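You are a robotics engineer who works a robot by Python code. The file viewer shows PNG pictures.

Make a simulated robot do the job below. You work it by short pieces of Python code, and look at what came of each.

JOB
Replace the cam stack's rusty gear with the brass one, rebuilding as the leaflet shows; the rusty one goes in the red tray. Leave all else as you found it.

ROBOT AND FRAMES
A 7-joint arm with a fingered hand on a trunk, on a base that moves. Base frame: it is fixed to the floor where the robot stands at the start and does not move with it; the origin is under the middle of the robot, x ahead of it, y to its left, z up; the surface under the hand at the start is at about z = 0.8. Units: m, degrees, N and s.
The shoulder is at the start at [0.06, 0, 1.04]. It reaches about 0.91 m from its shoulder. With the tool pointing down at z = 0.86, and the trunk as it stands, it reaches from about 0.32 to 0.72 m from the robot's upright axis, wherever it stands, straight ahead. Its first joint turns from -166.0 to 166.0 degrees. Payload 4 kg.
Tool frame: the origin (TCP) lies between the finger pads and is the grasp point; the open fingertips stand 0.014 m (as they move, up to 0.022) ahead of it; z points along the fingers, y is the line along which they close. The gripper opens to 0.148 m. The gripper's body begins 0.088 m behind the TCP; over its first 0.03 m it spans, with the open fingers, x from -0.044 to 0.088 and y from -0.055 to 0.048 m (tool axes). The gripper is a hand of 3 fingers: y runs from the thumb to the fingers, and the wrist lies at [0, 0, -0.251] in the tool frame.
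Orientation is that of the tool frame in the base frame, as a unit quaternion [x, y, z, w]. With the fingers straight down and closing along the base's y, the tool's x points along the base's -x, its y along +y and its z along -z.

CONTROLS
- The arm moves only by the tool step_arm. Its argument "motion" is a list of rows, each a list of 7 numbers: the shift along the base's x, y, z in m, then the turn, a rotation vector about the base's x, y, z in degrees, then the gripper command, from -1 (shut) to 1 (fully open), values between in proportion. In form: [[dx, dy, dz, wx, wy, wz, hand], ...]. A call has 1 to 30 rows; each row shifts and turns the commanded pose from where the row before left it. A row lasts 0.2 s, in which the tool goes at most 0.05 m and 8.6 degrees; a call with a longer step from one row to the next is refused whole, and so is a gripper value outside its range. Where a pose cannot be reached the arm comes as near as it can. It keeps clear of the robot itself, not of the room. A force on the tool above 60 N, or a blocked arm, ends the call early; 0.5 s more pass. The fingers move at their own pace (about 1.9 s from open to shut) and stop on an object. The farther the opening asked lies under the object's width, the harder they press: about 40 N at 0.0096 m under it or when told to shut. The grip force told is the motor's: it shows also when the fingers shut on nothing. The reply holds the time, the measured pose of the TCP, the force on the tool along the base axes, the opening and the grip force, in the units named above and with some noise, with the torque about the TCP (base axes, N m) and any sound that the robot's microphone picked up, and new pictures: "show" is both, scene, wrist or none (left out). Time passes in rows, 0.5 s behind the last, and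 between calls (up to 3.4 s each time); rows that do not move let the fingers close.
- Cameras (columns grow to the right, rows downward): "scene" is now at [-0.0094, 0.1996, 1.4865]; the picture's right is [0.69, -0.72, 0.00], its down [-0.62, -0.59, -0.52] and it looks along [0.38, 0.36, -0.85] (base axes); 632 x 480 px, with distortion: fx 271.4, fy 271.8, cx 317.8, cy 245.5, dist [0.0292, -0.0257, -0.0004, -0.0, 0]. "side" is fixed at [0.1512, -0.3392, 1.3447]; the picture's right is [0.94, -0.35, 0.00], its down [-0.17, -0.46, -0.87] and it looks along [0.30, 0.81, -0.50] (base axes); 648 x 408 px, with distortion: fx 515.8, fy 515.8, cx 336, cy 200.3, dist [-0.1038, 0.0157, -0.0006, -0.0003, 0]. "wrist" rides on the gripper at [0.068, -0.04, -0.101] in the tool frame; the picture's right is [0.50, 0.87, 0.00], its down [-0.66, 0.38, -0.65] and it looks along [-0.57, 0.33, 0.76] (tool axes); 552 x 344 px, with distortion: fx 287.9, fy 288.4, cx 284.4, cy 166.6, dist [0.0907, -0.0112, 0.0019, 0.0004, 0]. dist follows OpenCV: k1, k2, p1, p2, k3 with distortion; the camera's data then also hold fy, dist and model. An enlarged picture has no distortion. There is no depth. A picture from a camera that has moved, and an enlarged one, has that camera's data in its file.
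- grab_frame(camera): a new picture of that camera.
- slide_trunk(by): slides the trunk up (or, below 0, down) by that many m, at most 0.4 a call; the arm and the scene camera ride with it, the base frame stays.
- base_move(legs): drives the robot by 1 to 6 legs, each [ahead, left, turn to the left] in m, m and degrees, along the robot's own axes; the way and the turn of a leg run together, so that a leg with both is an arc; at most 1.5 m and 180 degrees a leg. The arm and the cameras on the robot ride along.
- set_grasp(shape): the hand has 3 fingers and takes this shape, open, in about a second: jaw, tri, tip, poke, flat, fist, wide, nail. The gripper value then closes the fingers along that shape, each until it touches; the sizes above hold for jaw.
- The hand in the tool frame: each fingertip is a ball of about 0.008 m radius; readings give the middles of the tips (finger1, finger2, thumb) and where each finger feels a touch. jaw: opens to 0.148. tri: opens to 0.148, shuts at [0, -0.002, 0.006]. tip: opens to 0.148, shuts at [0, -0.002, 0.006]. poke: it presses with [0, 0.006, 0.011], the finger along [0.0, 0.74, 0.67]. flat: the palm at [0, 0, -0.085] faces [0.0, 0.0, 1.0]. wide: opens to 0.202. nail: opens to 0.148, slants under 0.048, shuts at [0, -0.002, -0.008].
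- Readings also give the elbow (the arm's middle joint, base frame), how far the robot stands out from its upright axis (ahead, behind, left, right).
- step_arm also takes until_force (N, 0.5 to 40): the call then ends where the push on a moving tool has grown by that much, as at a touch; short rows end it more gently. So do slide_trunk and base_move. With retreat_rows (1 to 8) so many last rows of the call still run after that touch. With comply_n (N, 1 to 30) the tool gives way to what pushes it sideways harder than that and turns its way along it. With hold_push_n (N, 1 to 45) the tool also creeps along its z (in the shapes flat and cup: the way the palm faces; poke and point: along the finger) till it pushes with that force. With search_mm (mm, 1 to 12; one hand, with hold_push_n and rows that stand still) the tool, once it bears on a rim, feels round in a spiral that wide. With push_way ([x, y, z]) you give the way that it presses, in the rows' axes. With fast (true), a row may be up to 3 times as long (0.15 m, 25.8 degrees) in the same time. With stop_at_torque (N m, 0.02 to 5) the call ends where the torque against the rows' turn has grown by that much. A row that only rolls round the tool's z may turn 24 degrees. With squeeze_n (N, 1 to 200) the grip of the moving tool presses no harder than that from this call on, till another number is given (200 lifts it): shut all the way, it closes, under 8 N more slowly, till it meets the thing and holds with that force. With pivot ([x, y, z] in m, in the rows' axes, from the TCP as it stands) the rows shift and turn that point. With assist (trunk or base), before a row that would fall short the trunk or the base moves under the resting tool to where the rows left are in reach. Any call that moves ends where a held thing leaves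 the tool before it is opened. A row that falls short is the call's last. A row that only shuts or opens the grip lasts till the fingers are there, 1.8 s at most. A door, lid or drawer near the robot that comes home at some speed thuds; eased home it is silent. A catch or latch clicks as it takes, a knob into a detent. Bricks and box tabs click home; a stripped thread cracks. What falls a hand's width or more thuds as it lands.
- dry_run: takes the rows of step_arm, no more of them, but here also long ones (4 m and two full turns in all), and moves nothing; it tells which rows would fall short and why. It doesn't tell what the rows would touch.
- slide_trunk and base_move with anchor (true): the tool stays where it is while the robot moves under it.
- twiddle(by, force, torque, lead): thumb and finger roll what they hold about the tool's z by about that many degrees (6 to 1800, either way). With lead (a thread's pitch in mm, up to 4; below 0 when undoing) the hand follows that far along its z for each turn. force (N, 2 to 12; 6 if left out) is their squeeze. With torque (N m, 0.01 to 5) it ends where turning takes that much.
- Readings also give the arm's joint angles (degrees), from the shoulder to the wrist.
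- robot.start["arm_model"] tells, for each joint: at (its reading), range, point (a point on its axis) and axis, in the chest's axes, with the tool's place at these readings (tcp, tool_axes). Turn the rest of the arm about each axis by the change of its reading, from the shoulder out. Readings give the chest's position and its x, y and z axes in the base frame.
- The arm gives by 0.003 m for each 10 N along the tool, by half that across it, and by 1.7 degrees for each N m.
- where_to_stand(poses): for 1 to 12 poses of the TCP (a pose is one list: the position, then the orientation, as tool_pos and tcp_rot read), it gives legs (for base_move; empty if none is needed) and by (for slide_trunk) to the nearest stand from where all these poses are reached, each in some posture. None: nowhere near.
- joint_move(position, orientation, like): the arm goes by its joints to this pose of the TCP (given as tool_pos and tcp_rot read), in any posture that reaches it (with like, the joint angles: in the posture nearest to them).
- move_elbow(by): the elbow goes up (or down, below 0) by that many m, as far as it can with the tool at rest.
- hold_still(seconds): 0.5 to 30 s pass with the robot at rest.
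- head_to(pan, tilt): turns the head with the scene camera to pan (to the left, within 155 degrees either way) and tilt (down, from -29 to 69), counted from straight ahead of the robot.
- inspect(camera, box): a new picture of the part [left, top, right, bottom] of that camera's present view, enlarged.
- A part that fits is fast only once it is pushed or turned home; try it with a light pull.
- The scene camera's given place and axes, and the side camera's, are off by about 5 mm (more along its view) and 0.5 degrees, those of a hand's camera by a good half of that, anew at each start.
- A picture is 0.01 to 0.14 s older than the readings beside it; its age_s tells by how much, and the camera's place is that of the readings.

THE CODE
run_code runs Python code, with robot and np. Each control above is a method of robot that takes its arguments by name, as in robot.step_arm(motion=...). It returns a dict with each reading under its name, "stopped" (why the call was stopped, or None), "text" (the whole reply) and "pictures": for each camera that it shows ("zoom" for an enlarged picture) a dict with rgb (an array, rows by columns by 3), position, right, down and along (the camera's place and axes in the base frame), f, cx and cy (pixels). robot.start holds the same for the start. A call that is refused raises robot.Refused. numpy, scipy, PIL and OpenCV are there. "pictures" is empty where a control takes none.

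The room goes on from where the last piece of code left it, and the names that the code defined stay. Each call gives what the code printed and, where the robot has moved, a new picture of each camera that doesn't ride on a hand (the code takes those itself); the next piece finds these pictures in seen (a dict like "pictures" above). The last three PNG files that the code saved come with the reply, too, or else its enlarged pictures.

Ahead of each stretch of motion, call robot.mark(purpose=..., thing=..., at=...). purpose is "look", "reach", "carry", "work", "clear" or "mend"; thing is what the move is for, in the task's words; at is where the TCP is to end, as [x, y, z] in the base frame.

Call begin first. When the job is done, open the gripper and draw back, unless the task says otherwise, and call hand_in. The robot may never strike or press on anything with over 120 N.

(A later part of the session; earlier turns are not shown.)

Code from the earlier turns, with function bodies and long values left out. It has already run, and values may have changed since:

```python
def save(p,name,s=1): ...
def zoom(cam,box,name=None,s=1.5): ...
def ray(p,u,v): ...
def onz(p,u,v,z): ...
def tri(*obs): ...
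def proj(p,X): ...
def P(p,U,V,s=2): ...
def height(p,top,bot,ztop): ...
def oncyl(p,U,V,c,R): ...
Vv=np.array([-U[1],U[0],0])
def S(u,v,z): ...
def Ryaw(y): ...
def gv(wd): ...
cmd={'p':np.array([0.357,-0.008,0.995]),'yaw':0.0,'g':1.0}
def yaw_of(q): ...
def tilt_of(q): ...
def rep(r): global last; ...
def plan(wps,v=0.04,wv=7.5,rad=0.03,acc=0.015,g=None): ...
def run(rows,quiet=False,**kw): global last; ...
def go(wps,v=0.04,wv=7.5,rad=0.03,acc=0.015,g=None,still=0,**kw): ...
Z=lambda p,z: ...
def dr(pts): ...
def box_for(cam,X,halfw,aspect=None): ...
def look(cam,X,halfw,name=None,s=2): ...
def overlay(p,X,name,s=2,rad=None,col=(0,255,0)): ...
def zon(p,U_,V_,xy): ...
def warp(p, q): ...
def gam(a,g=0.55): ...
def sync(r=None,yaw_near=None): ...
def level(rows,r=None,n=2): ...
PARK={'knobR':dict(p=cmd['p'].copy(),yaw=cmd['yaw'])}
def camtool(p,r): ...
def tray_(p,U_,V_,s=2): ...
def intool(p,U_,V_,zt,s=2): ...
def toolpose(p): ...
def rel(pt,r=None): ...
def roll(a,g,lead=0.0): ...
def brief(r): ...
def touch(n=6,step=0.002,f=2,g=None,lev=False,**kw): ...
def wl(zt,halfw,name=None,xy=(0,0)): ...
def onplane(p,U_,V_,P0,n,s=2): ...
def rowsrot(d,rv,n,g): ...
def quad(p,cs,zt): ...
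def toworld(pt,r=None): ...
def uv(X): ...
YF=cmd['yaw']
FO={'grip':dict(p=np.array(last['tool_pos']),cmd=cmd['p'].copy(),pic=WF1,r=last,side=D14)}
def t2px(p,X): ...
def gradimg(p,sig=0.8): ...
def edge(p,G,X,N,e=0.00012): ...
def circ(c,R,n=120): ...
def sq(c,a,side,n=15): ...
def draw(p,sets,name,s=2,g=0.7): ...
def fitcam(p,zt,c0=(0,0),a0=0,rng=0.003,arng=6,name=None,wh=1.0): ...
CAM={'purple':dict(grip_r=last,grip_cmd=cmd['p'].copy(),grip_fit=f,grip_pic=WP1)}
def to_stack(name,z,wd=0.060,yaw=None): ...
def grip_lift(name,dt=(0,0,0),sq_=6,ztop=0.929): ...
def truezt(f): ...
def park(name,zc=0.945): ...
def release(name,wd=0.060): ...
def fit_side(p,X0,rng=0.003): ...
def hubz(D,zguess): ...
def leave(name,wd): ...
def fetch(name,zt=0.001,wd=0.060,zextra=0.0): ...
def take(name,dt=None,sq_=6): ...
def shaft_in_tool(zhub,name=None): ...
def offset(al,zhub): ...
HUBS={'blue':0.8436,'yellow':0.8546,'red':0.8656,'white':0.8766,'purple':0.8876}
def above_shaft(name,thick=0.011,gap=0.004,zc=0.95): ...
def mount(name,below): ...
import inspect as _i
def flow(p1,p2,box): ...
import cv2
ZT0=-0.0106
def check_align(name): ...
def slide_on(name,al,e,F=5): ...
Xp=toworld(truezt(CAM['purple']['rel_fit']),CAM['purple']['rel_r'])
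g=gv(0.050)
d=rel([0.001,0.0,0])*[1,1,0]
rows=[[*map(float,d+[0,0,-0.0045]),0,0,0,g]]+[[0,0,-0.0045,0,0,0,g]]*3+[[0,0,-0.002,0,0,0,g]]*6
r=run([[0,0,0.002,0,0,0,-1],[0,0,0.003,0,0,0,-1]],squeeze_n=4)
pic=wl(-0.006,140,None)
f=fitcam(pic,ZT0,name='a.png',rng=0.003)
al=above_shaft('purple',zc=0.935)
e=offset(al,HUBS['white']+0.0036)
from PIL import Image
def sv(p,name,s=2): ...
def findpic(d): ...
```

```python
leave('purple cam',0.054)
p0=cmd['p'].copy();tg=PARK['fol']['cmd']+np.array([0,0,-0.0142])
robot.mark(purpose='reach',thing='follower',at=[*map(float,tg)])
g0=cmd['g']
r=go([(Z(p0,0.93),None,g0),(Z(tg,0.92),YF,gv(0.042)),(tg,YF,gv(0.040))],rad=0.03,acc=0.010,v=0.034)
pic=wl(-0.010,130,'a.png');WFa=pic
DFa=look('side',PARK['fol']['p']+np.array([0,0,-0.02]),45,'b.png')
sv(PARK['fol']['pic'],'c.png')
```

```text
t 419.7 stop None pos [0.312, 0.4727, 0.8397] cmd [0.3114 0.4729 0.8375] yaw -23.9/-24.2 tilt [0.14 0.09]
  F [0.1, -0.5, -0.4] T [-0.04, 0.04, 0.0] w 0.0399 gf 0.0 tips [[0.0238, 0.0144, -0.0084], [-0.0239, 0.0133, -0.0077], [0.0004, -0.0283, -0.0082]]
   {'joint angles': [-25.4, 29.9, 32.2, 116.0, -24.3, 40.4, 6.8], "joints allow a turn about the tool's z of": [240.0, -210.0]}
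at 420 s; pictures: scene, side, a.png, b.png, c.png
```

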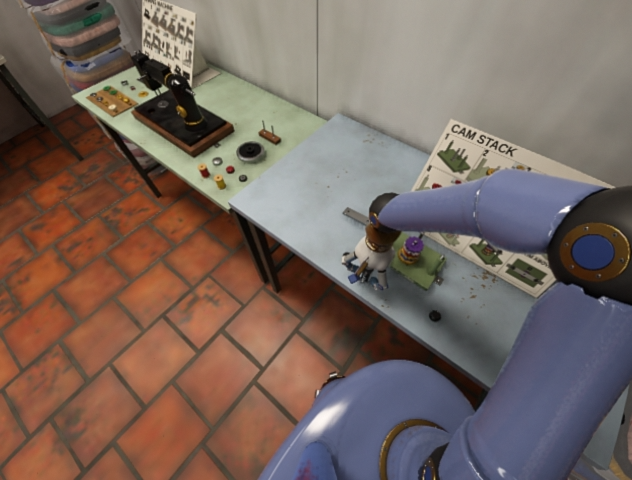

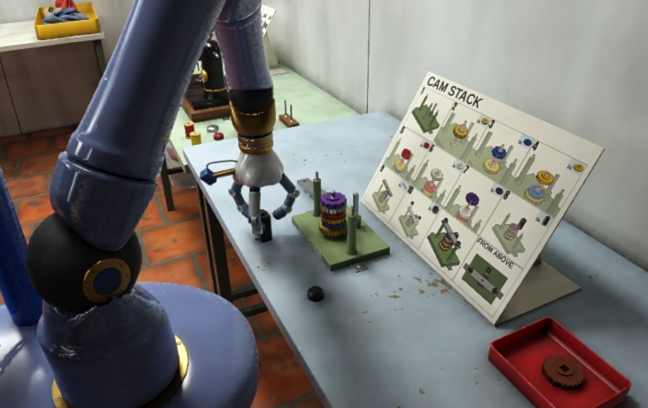

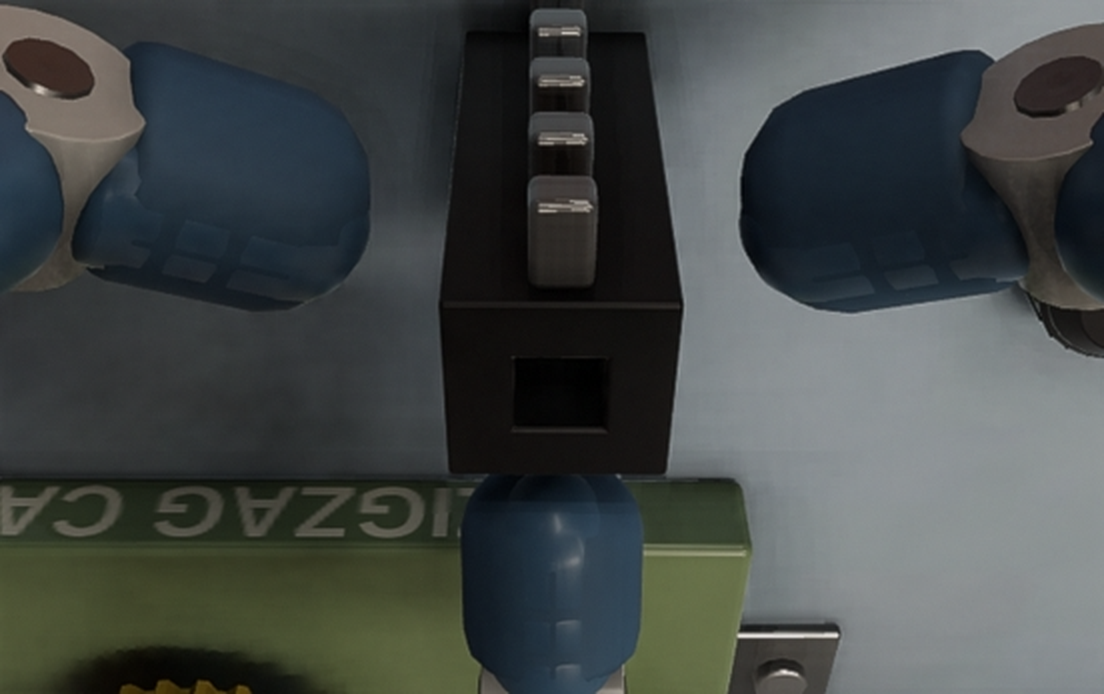

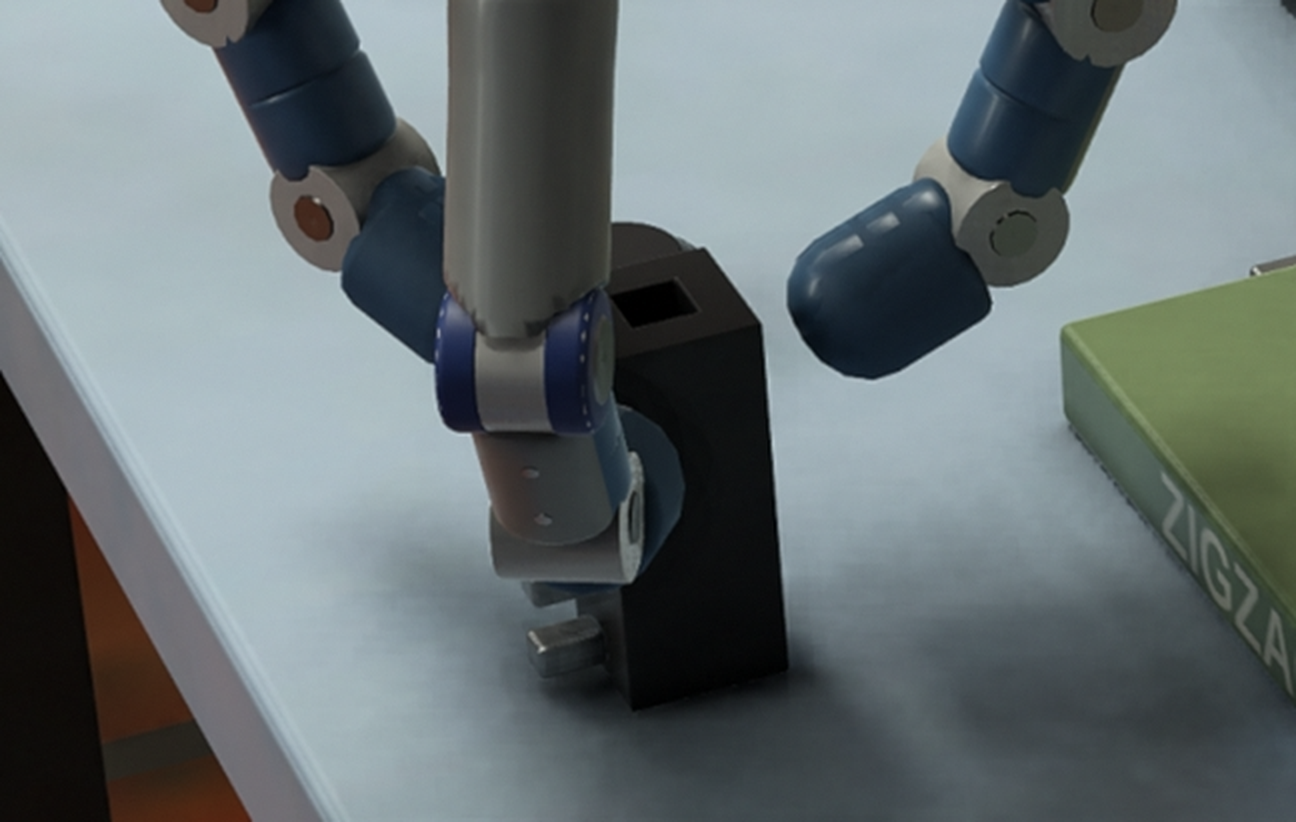

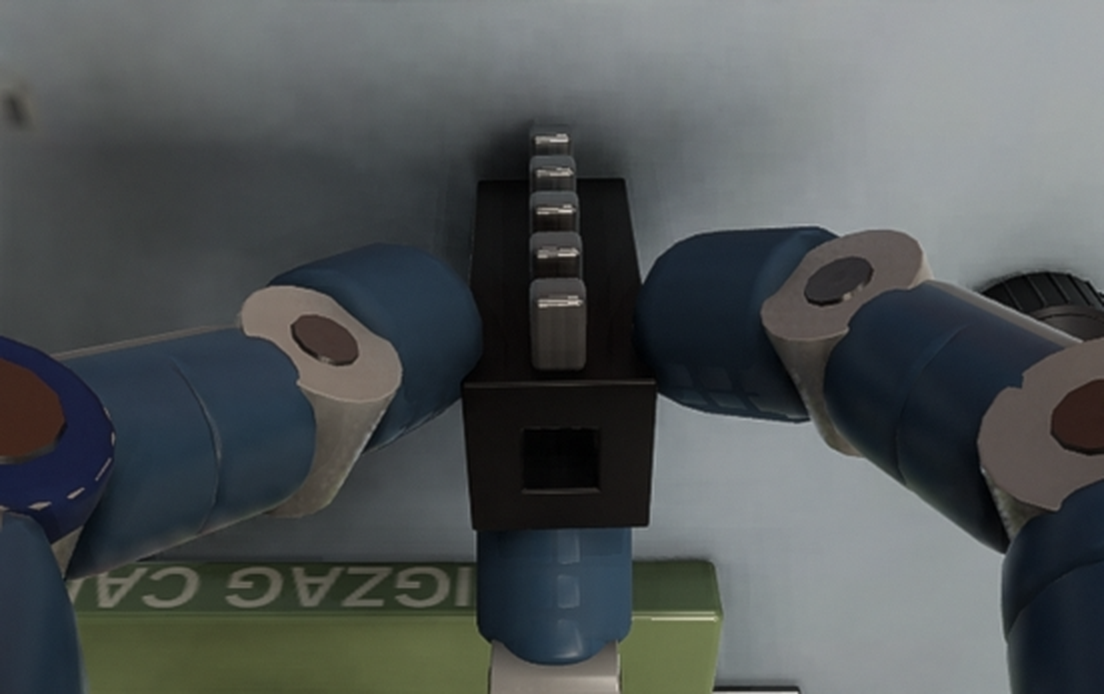

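```python
cs=[(441,305),(683,305),(667,473),(449,473)]
for zt in (-0.012,-0.014,-0.016): print(zt,quad(WFa,cs,zt))
print('orig grip',quad(FO['grip']['pic'],[(430,286),(690,286),(678,477),(441,477)],-0.002))
print('orig up',quad(FO['up']['pic'],[(426,277),(686,276),(677,471),(439,471)],-0.002))
print(FO['grip']['r']['fingertips'],FO['grip']['r']['touch'],FO['grip']['r']['width'])
print(FO['up']['r']['fingertips'],FO['up']['r']['touch'],FO['up']['r']['width'])
# bottom front corners now
for zt in (0.038,0.040): print(intool(WFa,467,32,zt),intool(WFa,646,33,zt))
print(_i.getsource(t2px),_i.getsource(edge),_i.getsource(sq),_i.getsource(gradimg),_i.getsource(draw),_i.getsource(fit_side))
```

```text
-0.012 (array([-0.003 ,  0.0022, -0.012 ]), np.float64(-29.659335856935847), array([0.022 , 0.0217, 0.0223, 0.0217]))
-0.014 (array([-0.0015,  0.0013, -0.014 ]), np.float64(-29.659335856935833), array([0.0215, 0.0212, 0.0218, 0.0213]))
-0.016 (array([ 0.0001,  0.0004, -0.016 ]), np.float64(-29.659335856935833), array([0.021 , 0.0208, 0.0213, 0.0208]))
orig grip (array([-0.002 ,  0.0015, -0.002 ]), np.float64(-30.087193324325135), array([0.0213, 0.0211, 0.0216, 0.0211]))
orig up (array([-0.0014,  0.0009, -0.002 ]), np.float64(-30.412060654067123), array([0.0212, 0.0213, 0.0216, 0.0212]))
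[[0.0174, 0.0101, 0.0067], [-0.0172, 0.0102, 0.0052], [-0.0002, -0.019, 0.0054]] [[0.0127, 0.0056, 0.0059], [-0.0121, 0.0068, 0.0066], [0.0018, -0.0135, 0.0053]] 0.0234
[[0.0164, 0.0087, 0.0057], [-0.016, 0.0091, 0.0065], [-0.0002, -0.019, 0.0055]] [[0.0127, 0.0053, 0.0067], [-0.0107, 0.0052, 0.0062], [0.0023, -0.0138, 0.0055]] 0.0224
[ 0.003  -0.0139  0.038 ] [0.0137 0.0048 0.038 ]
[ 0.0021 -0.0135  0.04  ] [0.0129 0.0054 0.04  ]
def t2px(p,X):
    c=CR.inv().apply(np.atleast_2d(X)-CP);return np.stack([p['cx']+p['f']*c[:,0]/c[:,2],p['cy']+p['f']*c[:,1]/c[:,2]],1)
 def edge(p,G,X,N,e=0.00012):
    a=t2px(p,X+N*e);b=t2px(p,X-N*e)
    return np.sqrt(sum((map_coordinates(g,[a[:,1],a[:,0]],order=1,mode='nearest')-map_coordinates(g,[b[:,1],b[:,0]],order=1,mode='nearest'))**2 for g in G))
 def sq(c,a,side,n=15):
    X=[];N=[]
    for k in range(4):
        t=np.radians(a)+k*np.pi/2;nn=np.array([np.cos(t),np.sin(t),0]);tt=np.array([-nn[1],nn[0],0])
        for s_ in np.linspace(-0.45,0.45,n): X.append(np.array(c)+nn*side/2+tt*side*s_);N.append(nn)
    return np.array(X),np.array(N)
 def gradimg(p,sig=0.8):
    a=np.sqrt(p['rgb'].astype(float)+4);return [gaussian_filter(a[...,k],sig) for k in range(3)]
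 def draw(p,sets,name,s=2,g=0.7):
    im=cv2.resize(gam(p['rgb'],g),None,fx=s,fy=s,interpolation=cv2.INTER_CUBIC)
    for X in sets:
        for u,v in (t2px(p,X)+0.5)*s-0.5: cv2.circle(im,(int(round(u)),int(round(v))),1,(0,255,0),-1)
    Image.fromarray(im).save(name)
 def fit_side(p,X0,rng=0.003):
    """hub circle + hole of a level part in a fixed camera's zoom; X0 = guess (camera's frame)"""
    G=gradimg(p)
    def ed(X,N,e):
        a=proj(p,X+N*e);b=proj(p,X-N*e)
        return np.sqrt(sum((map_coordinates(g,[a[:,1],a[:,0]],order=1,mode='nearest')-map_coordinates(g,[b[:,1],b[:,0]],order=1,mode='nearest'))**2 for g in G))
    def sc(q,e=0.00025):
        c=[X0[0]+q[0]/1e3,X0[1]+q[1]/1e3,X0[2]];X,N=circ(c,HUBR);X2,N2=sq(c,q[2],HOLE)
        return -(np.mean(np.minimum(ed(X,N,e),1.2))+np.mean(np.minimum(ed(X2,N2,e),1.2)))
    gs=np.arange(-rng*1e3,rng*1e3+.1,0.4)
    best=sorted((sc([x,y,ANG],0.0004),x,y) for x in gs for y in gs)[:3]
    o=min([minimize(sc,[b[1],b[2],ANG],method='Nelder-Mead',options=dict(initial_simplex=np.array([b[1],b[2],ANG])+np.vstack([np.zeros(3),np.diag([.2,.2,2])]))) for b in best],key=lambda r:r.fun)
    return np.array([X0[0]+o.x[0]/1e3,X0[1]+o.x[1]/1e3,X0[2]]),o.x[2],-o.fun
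at 420 s; pictures: none, as the robot has not moved
```

```python
r=run([[0,0,0,0,0,0,-1]]*2,squeeze_n=7)
WFb=wl(-0.002,130,None);Image.fromarray(cv2.resize(gam(WFb['rgb'],0.6),None,fx=2,fy=2,interpolation=cv2.INTER_CUBIC)).save('a.png')
DFb=look('side',PARK['fol']['p']+np.array([0,0,-0.02]),45,'b.png')
```

```text
t 421.2 stop None pos [0.3122, 0.4726, 0.8399] cmd [0.3114 0.4729 0.8375] yaw -23.9/-24.2 tilt [0.16 0.2 ]
  F [-0.5, 0.4, 0.2] T [-0.02, 0.01, -0.01] w 0.0239 gf 5.2 tips [[0.016, 0.0095, -0.0084], [-0.0161, 0.0088, -0.01], [-0.0007, -0.0212, -0.0093]]
   {'mean force': [-0.06, -0.05, 0.02], 'touch': [[0.0126, 0.0037, -0.0073], [-0.011, 0.0055, -0.0092], [0.0007, -0.015, -0.0084]], 'joint angles': [-25.4, 29.8, 32.2, 116.1, -24.3, 40.3, 6.8], "joints allow a turn about the tool's z of": [240.0, -210.0]}
at 421 s; pictures: scene, side, a.png, b.png
```

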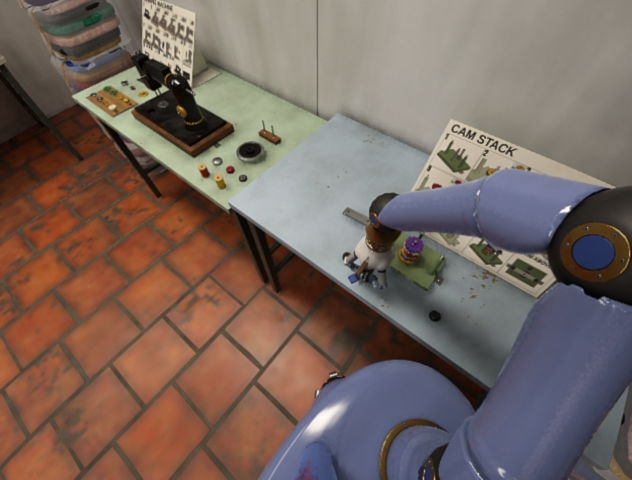

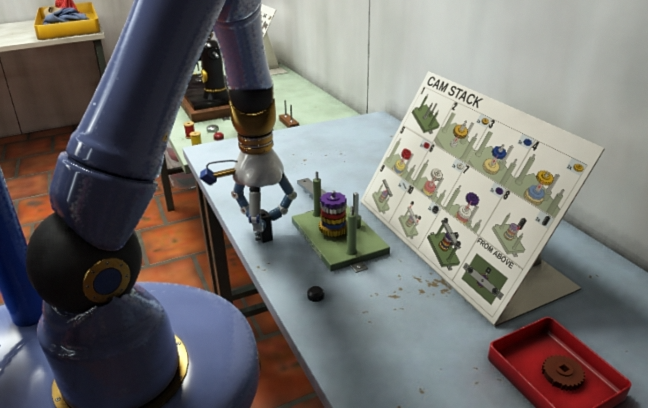

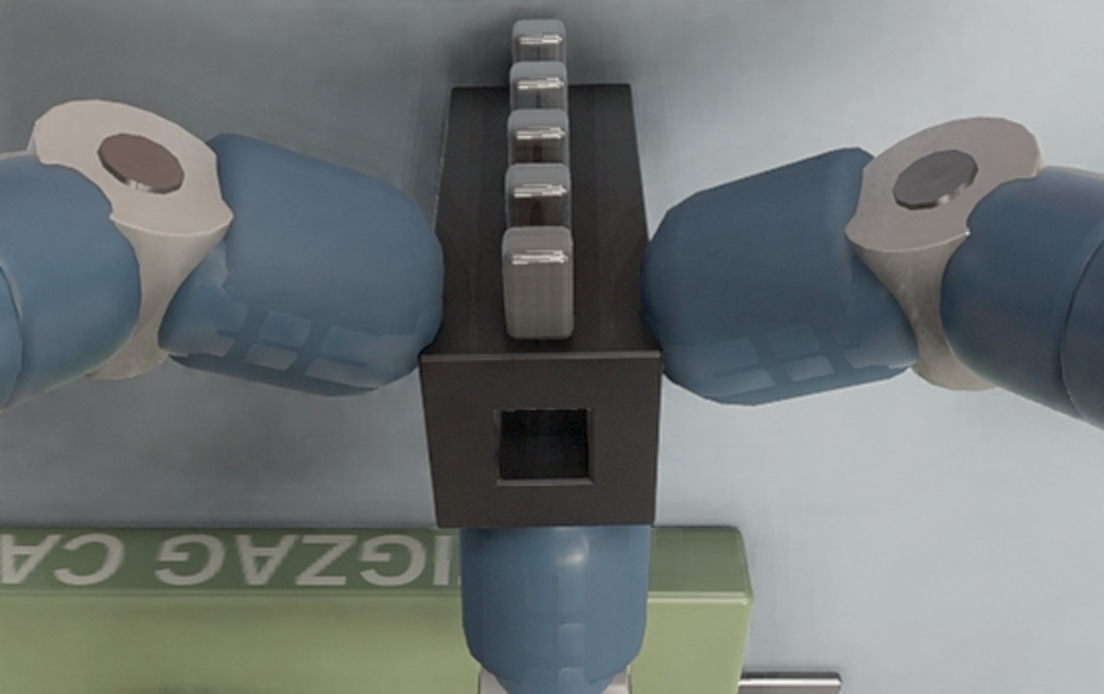

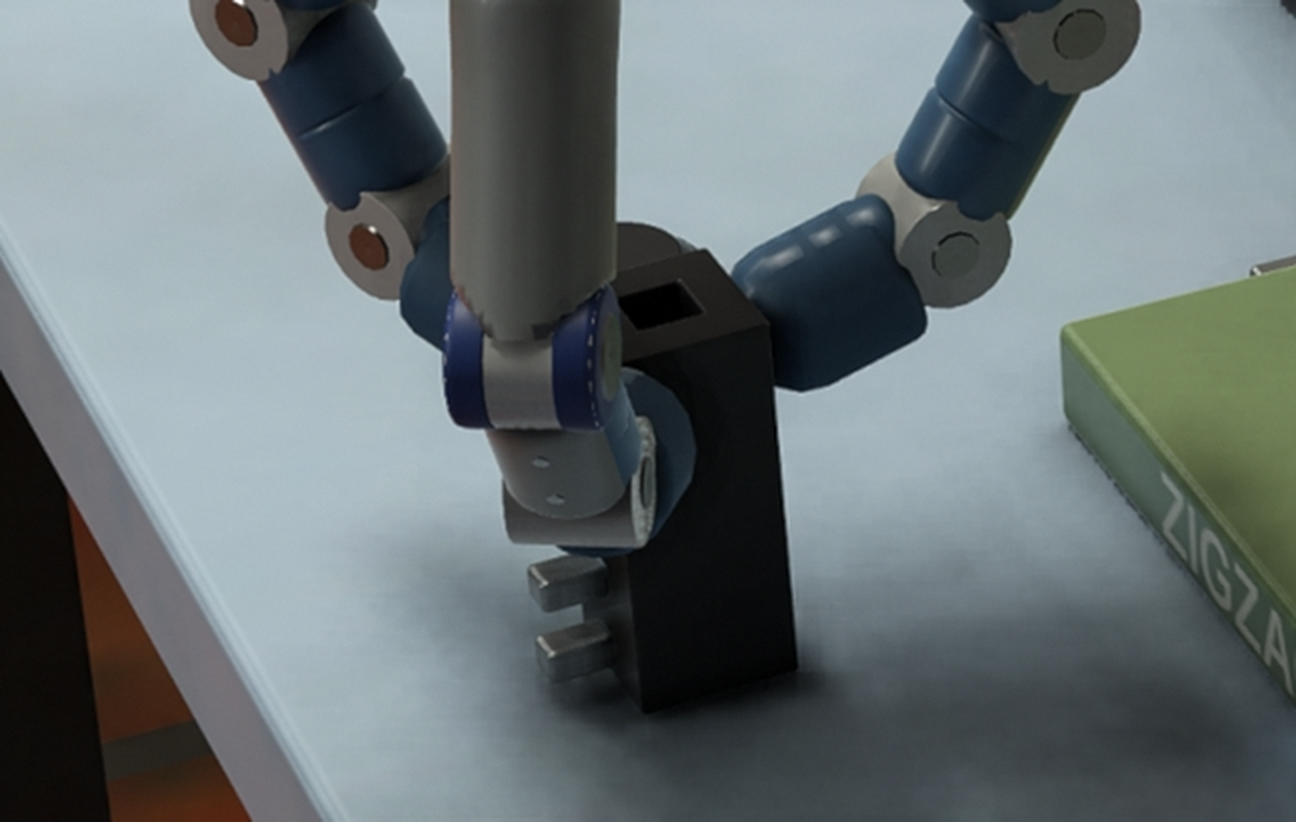

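```python
c,a,sd_=quad(WFb,[(419,358),(661,355),(654,524),(437,527)],-0.0142);print(c,a,sd_)
cg=quad(FO['grip']['pic'],[(430,286),(690,286),(678,477),(441,477)],-0.002)[0]
FP=toworld(cg,FO['grip']['r']);print('post',FP,uv(FP), S(0.0456,0,0))
yaw=-24.5+(a+30.1)*1.0;print(yaw)
tg=Z(FP-Ryaw(yaw).apply([c[0],c[1],0]),0.9335)
robot.mark(purpose='carry',thing='follower',at=[float(tg[0]),float(tg[1]),0.8775])
sync();p0=cmd['p'].copy()
r=go([(Z(p0,0.93),None),(Z(p0*0.75+tg*0.25,0.962),None),(Z(tg,0.962),yaw),(tg,yaw)],g=-1,rad=0.03,acc=0.008,v=0.03)
WFc=wl(0.012,130,None);Image.fromarray(cv2.resize(gam(WFc['rgb'],0.6),None,fx=2,fy=2,interpolation=cv2.INTER_CUBIC)).save('a.png')
DFc=look('side',S(0.04,0,0.897),42,None);Image.fromarray(cv2.resize(gam(DFc['rgb'],0.6),None,fx=2,fy=2,interpolation=cv2.INTER_CUBIC)).save('b.png')
```

```text
[-0.0023 -0.0001 -0.0142] -31.105107496560393 [0.0214 0.0213 0.0216 0.0214]
post [0.4804 0.4305 0.8918] [0.0453 0.0013 0.8918] [0.4809 0.4292 0.    ]
-25.50510749656039
t 424.4 stop None pos [0.479, 0.4313, 0.9314] cmd [0.4784 0.4316 0.9335] yaw -25.3/-25.5 tilt [0.3  0.29]
  F [0.7, -0.2, -0.9] T [-0.02, 0.02, 0.01] w 0.0235 gf 5.2 tips [[0.016, 0.0095, -0.0084], [-0.0167, 0.0093, -0.0089], [-0.0006, -0.021, -0.0075]]
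   {'touch': [[0.0132, 0.0029, -0.0077], [-0.012, 0.0055, -0.0098], [0.001, -0.0155, -0.0086]], 'joint angles': [-11.0, 34.4, 33.1, 88.6, -20.3, 62.7, -15.9], "joints allow a turn about the tool's z of": [240.0, -180.0]}
at 424 s; pictures: scene, side, a.png, b.png
```

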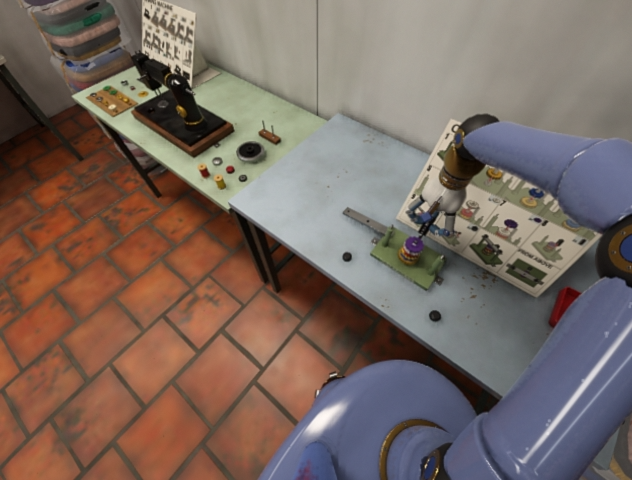

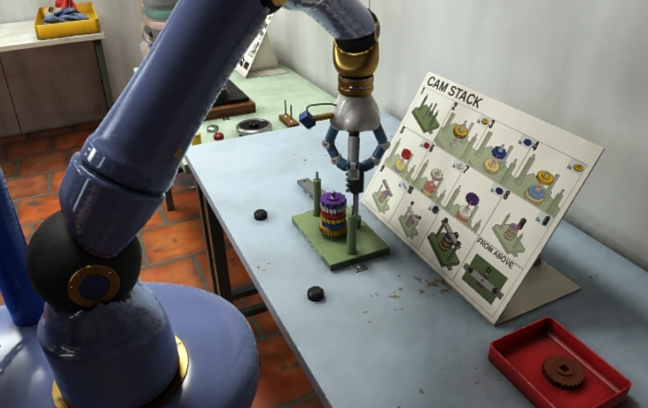

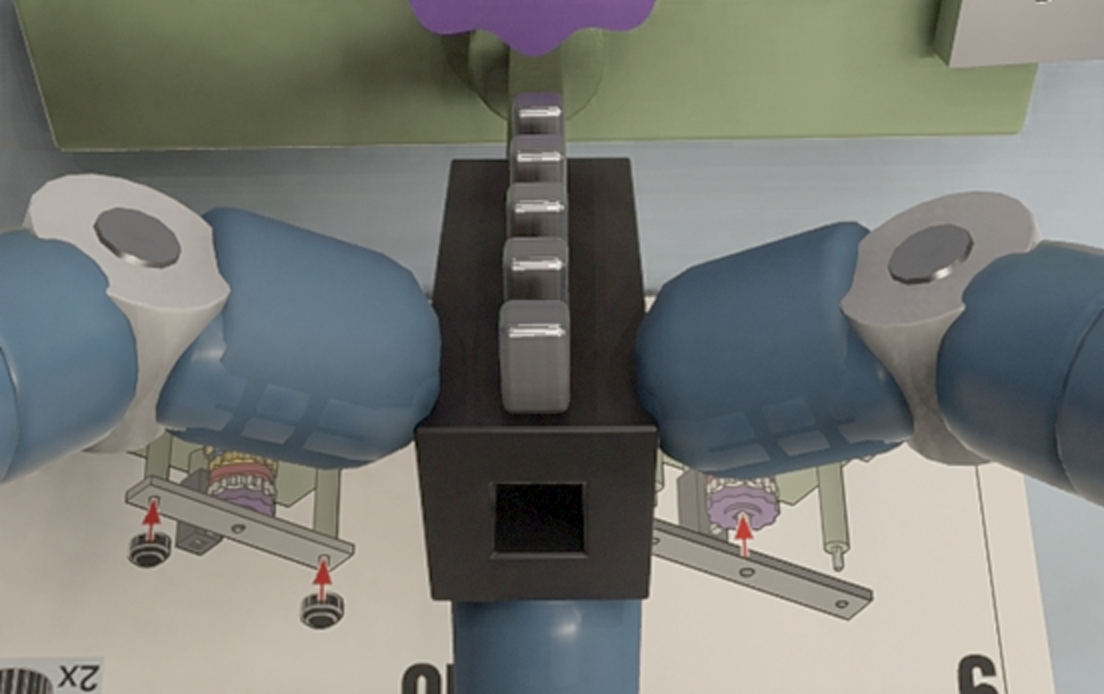

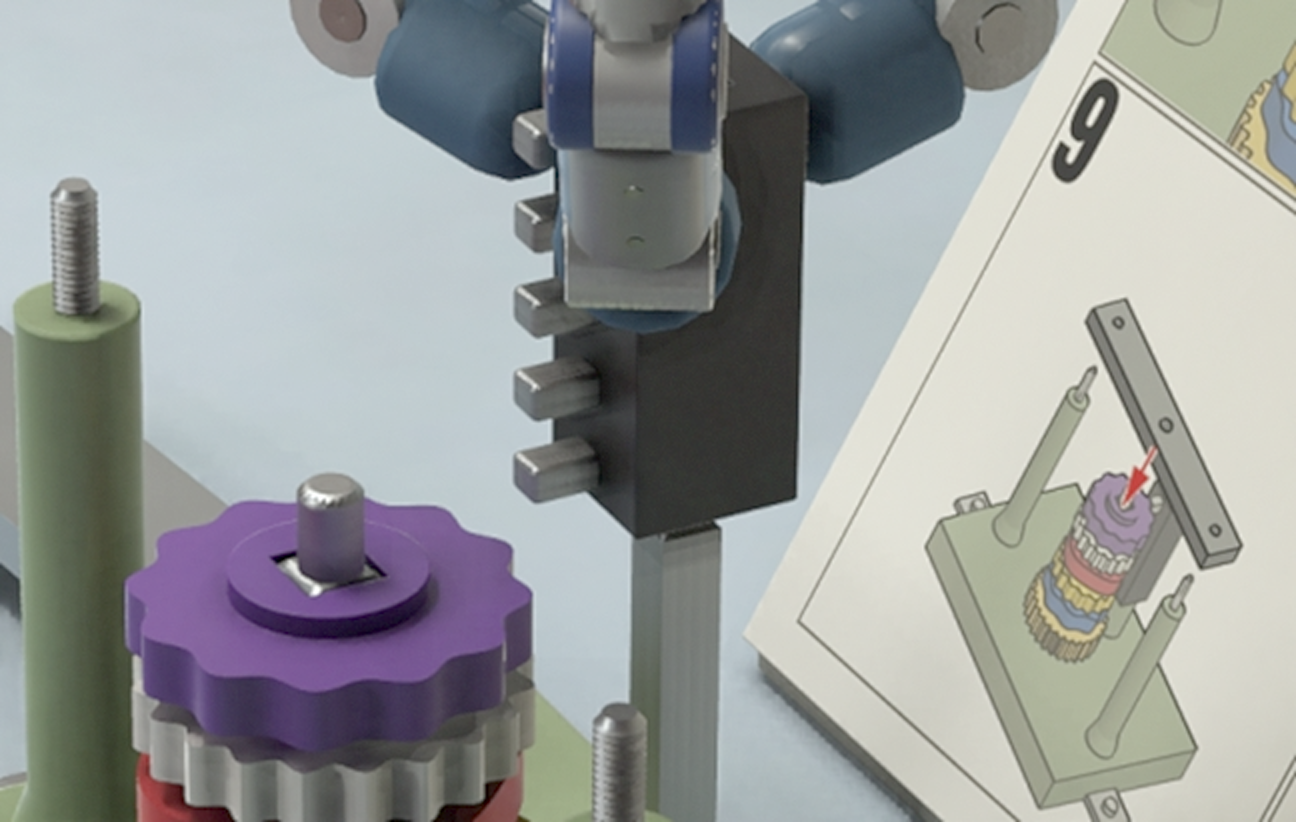

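```python
Wz=wl(0.045,50,None);Image.fromarray(cv2.resize(gam(Wz['rgb'],0.6),None,fx=2,fy=2,interpolation=cv2.INTER_CUBIC)).save('a.png')
print(quad(WFc,[(415,432),(658,429),(649,598),(433,600)],-0.0142))
b1=intool(WFc,451,160,0.0392);b2=intool(WFc,630,158,0.0392);print(b1,b2,np.linalg.norm(b1-b2))
Bm=toworld((b1+b2)/2);print('bottom front mid',uv(Bm))
for zt in (0.06,0.07,0.08,0.09):
    q1=intool(WFc,508,75,zt);q2=intool(WFc,562,75,zt);print(zt,uv(toworld((q1+q2)/2)),np.linalg.norm(q1-q2))
print('purple tip',uv(toworld(intool(WFc,535,54,0.9314-0.8885))))
```

```text
(array([-0.0022, -0.0006, -0.0142]), np.float64(-30.831888940099606), array([0.0215, 0.0212, 0.0215, 0.0212]))
[ 0.0013 -0.0153  0.0392] [0.0124 0.0033 0.0392] 0.02161759397204568
bottom front mid [0.0352 0.0009 0.8921]
0.06 [0.0335 0.0002 0.8713] 0.007150072130484873
0.07 [0.0376 0.     0.8614] 0.007594175989521201
0.08 [ 0.0417 -0.0001  0.8514] 0.00803827984855753
0.09 [ 0.0459 -0.0003  0.8414] 0.00848238370759385
purple tip [0.0239 0.0005 0.8884]
at 424 s; pictures: a.png
```

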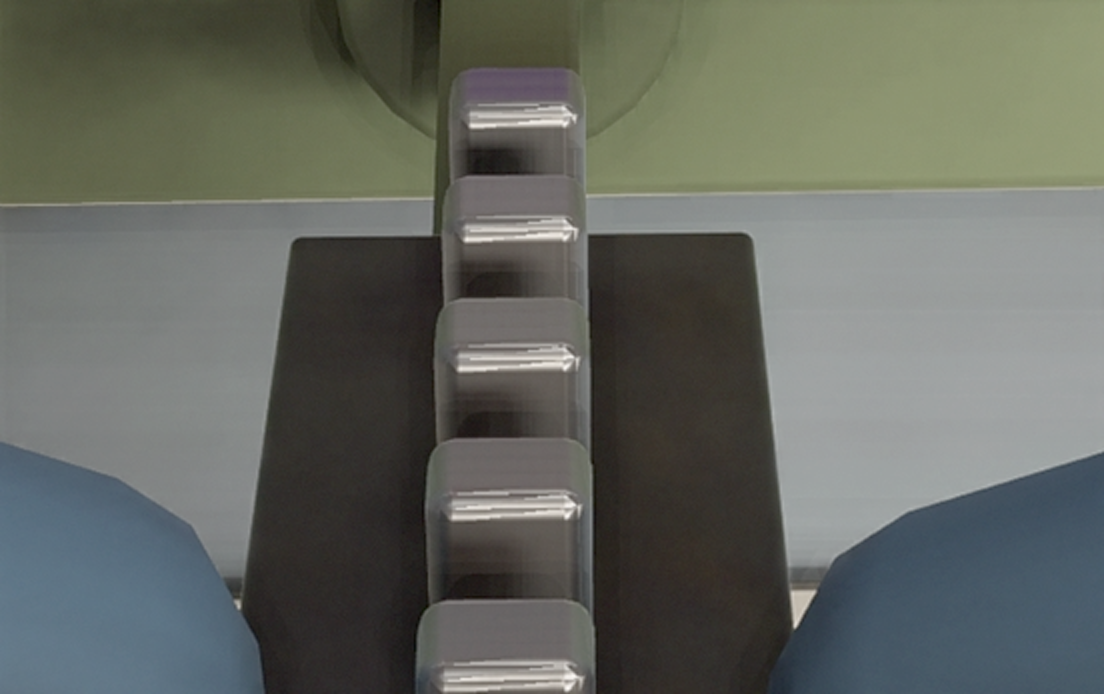

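```python
d=-0.0007*Vv
rows=[[*map(float,d+[0,0,-0.001]),0,0,0.2,-1]]+[[0,0,-0.002,0,0,0,-1]]*3+[[0,0,-0.0044,0,0,0,-1]]*10+[[0,0,-0.002,0,0,0,-1]]*5
r=run([list(x) for x in rows],until_force=3.5)
WFd=wl(-0.008,130,None);Image.fromarray(cv2.resize(gam(WFd['rgb'],0.6),None,fx=2,fy=2,interpolation=cv2.INTER_CUBIC)).save('a.png')
DFd=look('side',S(0.03,0,0.865),50,None);Image.fromarray(cv2.resize(gam(DFd['rgb'],0.7),None,fx=2,fy=2,interpolation=cv2.INTER_CUBIC)).save('b.png')
```

```text
t 427.6 stop stopped in row 13: the force on the tool changed by as much as was asked; the commanded pose now lies on the row's line, as far along as the tool got pos [0.48, 0.4307, 0.8919] cmd [0.4784 0.4309 0.8725] yaw -25.3/-25.3 tilt [0.3  0.29]
  F [3.2, 0.8, -1.5] T [0.01, 0.03, -0.03] w 0.0238 gf 7.0 tips [[0.0156, 0.0078, -0.0086], [-0.0167, 0.0093, -0.0089], [0.0002, -0.0205, -0.009]]
   {'touch': [[0.0118, 0.0044, -0.0084], [-0.012, 0.0066, -0.0093], [0.0011, -0.0152, -0.009]], 'joint angles': [-11.8, 37.0, 31.6, 91.6, -22.0, 57.1, -14.5], "joints allow a turn about the tool's z of": [240.0, -180.0], 'stopped in row 13': "the force on the tool changed by as much as was asked; the commanded pose now lies on the row's line, as far along as the tool got"}
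at 428 s; pictures: scene, side, a.png, b.png
```

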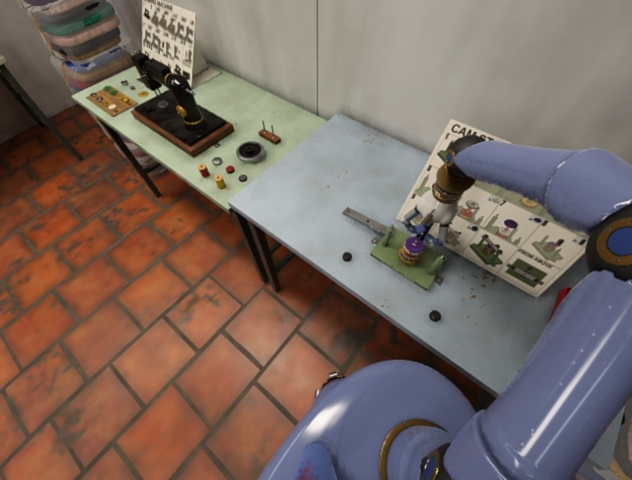

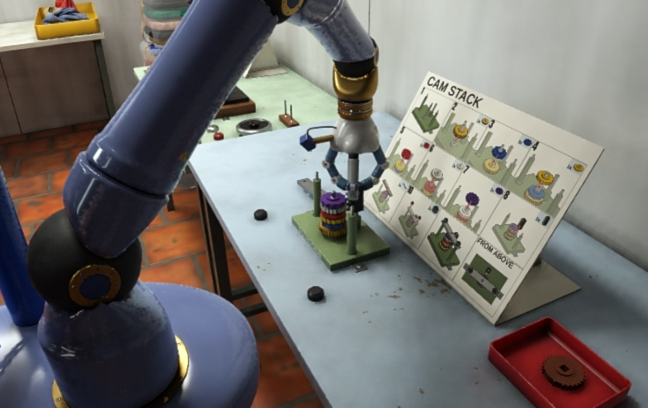

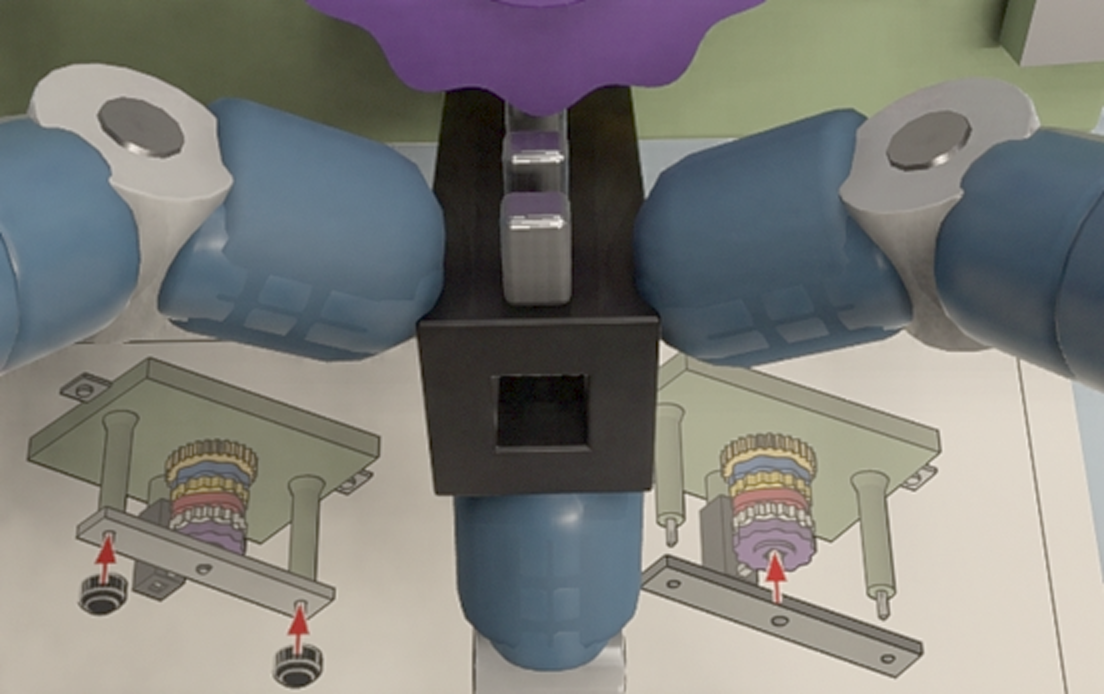

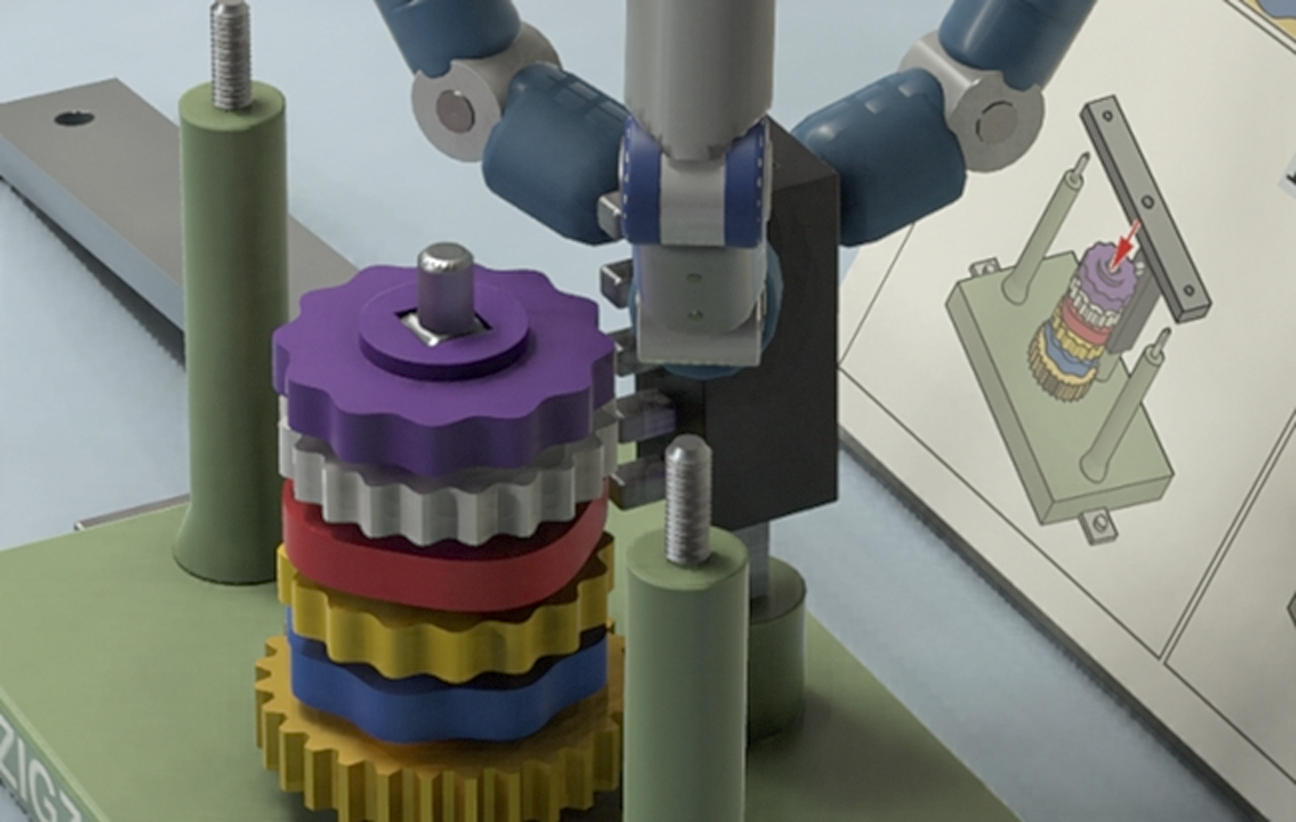

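```python
sync()
rows=[[0.0011,0.0002,-0.002,0,0,0,-1]]+[[0,0,-0.0035,0,0,0,-1]]*3+[[0,0,-0.002,0,0,0,-1]]*4
r=run([list(x) for x in rows],until_force=5)
WFd=wl(-0.008,130,None);Image.fromarray(cv2.resize(gam(WFd['rgb'],0.6),None,fx=2,fy=2,interpolation=cv2.INTER_CUBIC)).save('a.png')
DFd=look('side',S(0.03,0,0.865),50,None);Image.fromarray(cv2.resize(gam(DFd['rgb'],0.7),None,fx=2,fy=2,interpolation=cv2.INTER_CUBIC)).save('b.png')
```

```text
t 430.1 stop stopped in row 8: the force on the tool changed by as much as was asked; the commanded pose now lies on the row's line, as far along as the tool got pos [0.4781, 0.431, 0.8763] cmd [0.4811 0.4309 0.8714] yaw -25.3/-25.3 tilt [0.3  0.29]
  F [2.3, 1.1, 1.5] T [0.05, 0.05, 0.01] w 0.024 gf 6.8 tips [[0.0159, 0.008, -0.0079], [-0.0167, 0.0093, -0.0089], [0.0002, -0.0205, -0.009]]
   {'touch': [[0.0131, 0.0037, -0.0073], [-0.0118, 0.0063, -0.0087], [0.0004, -0.0143, -0.0087]], 'joint angles': [-12.3, 38.5, 30.8, 92.3, -22.8, 55.0, -14.0], "joints allow a turn about the tool's z of": [240.0, -180.0], 'stopped in row 8': "the force on the tool changed by as much as was asked; the commanded pose now lies on the row's line, as far along as the tool got"}
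at 430 s; pictures: scene, side, a.png, b.png
```

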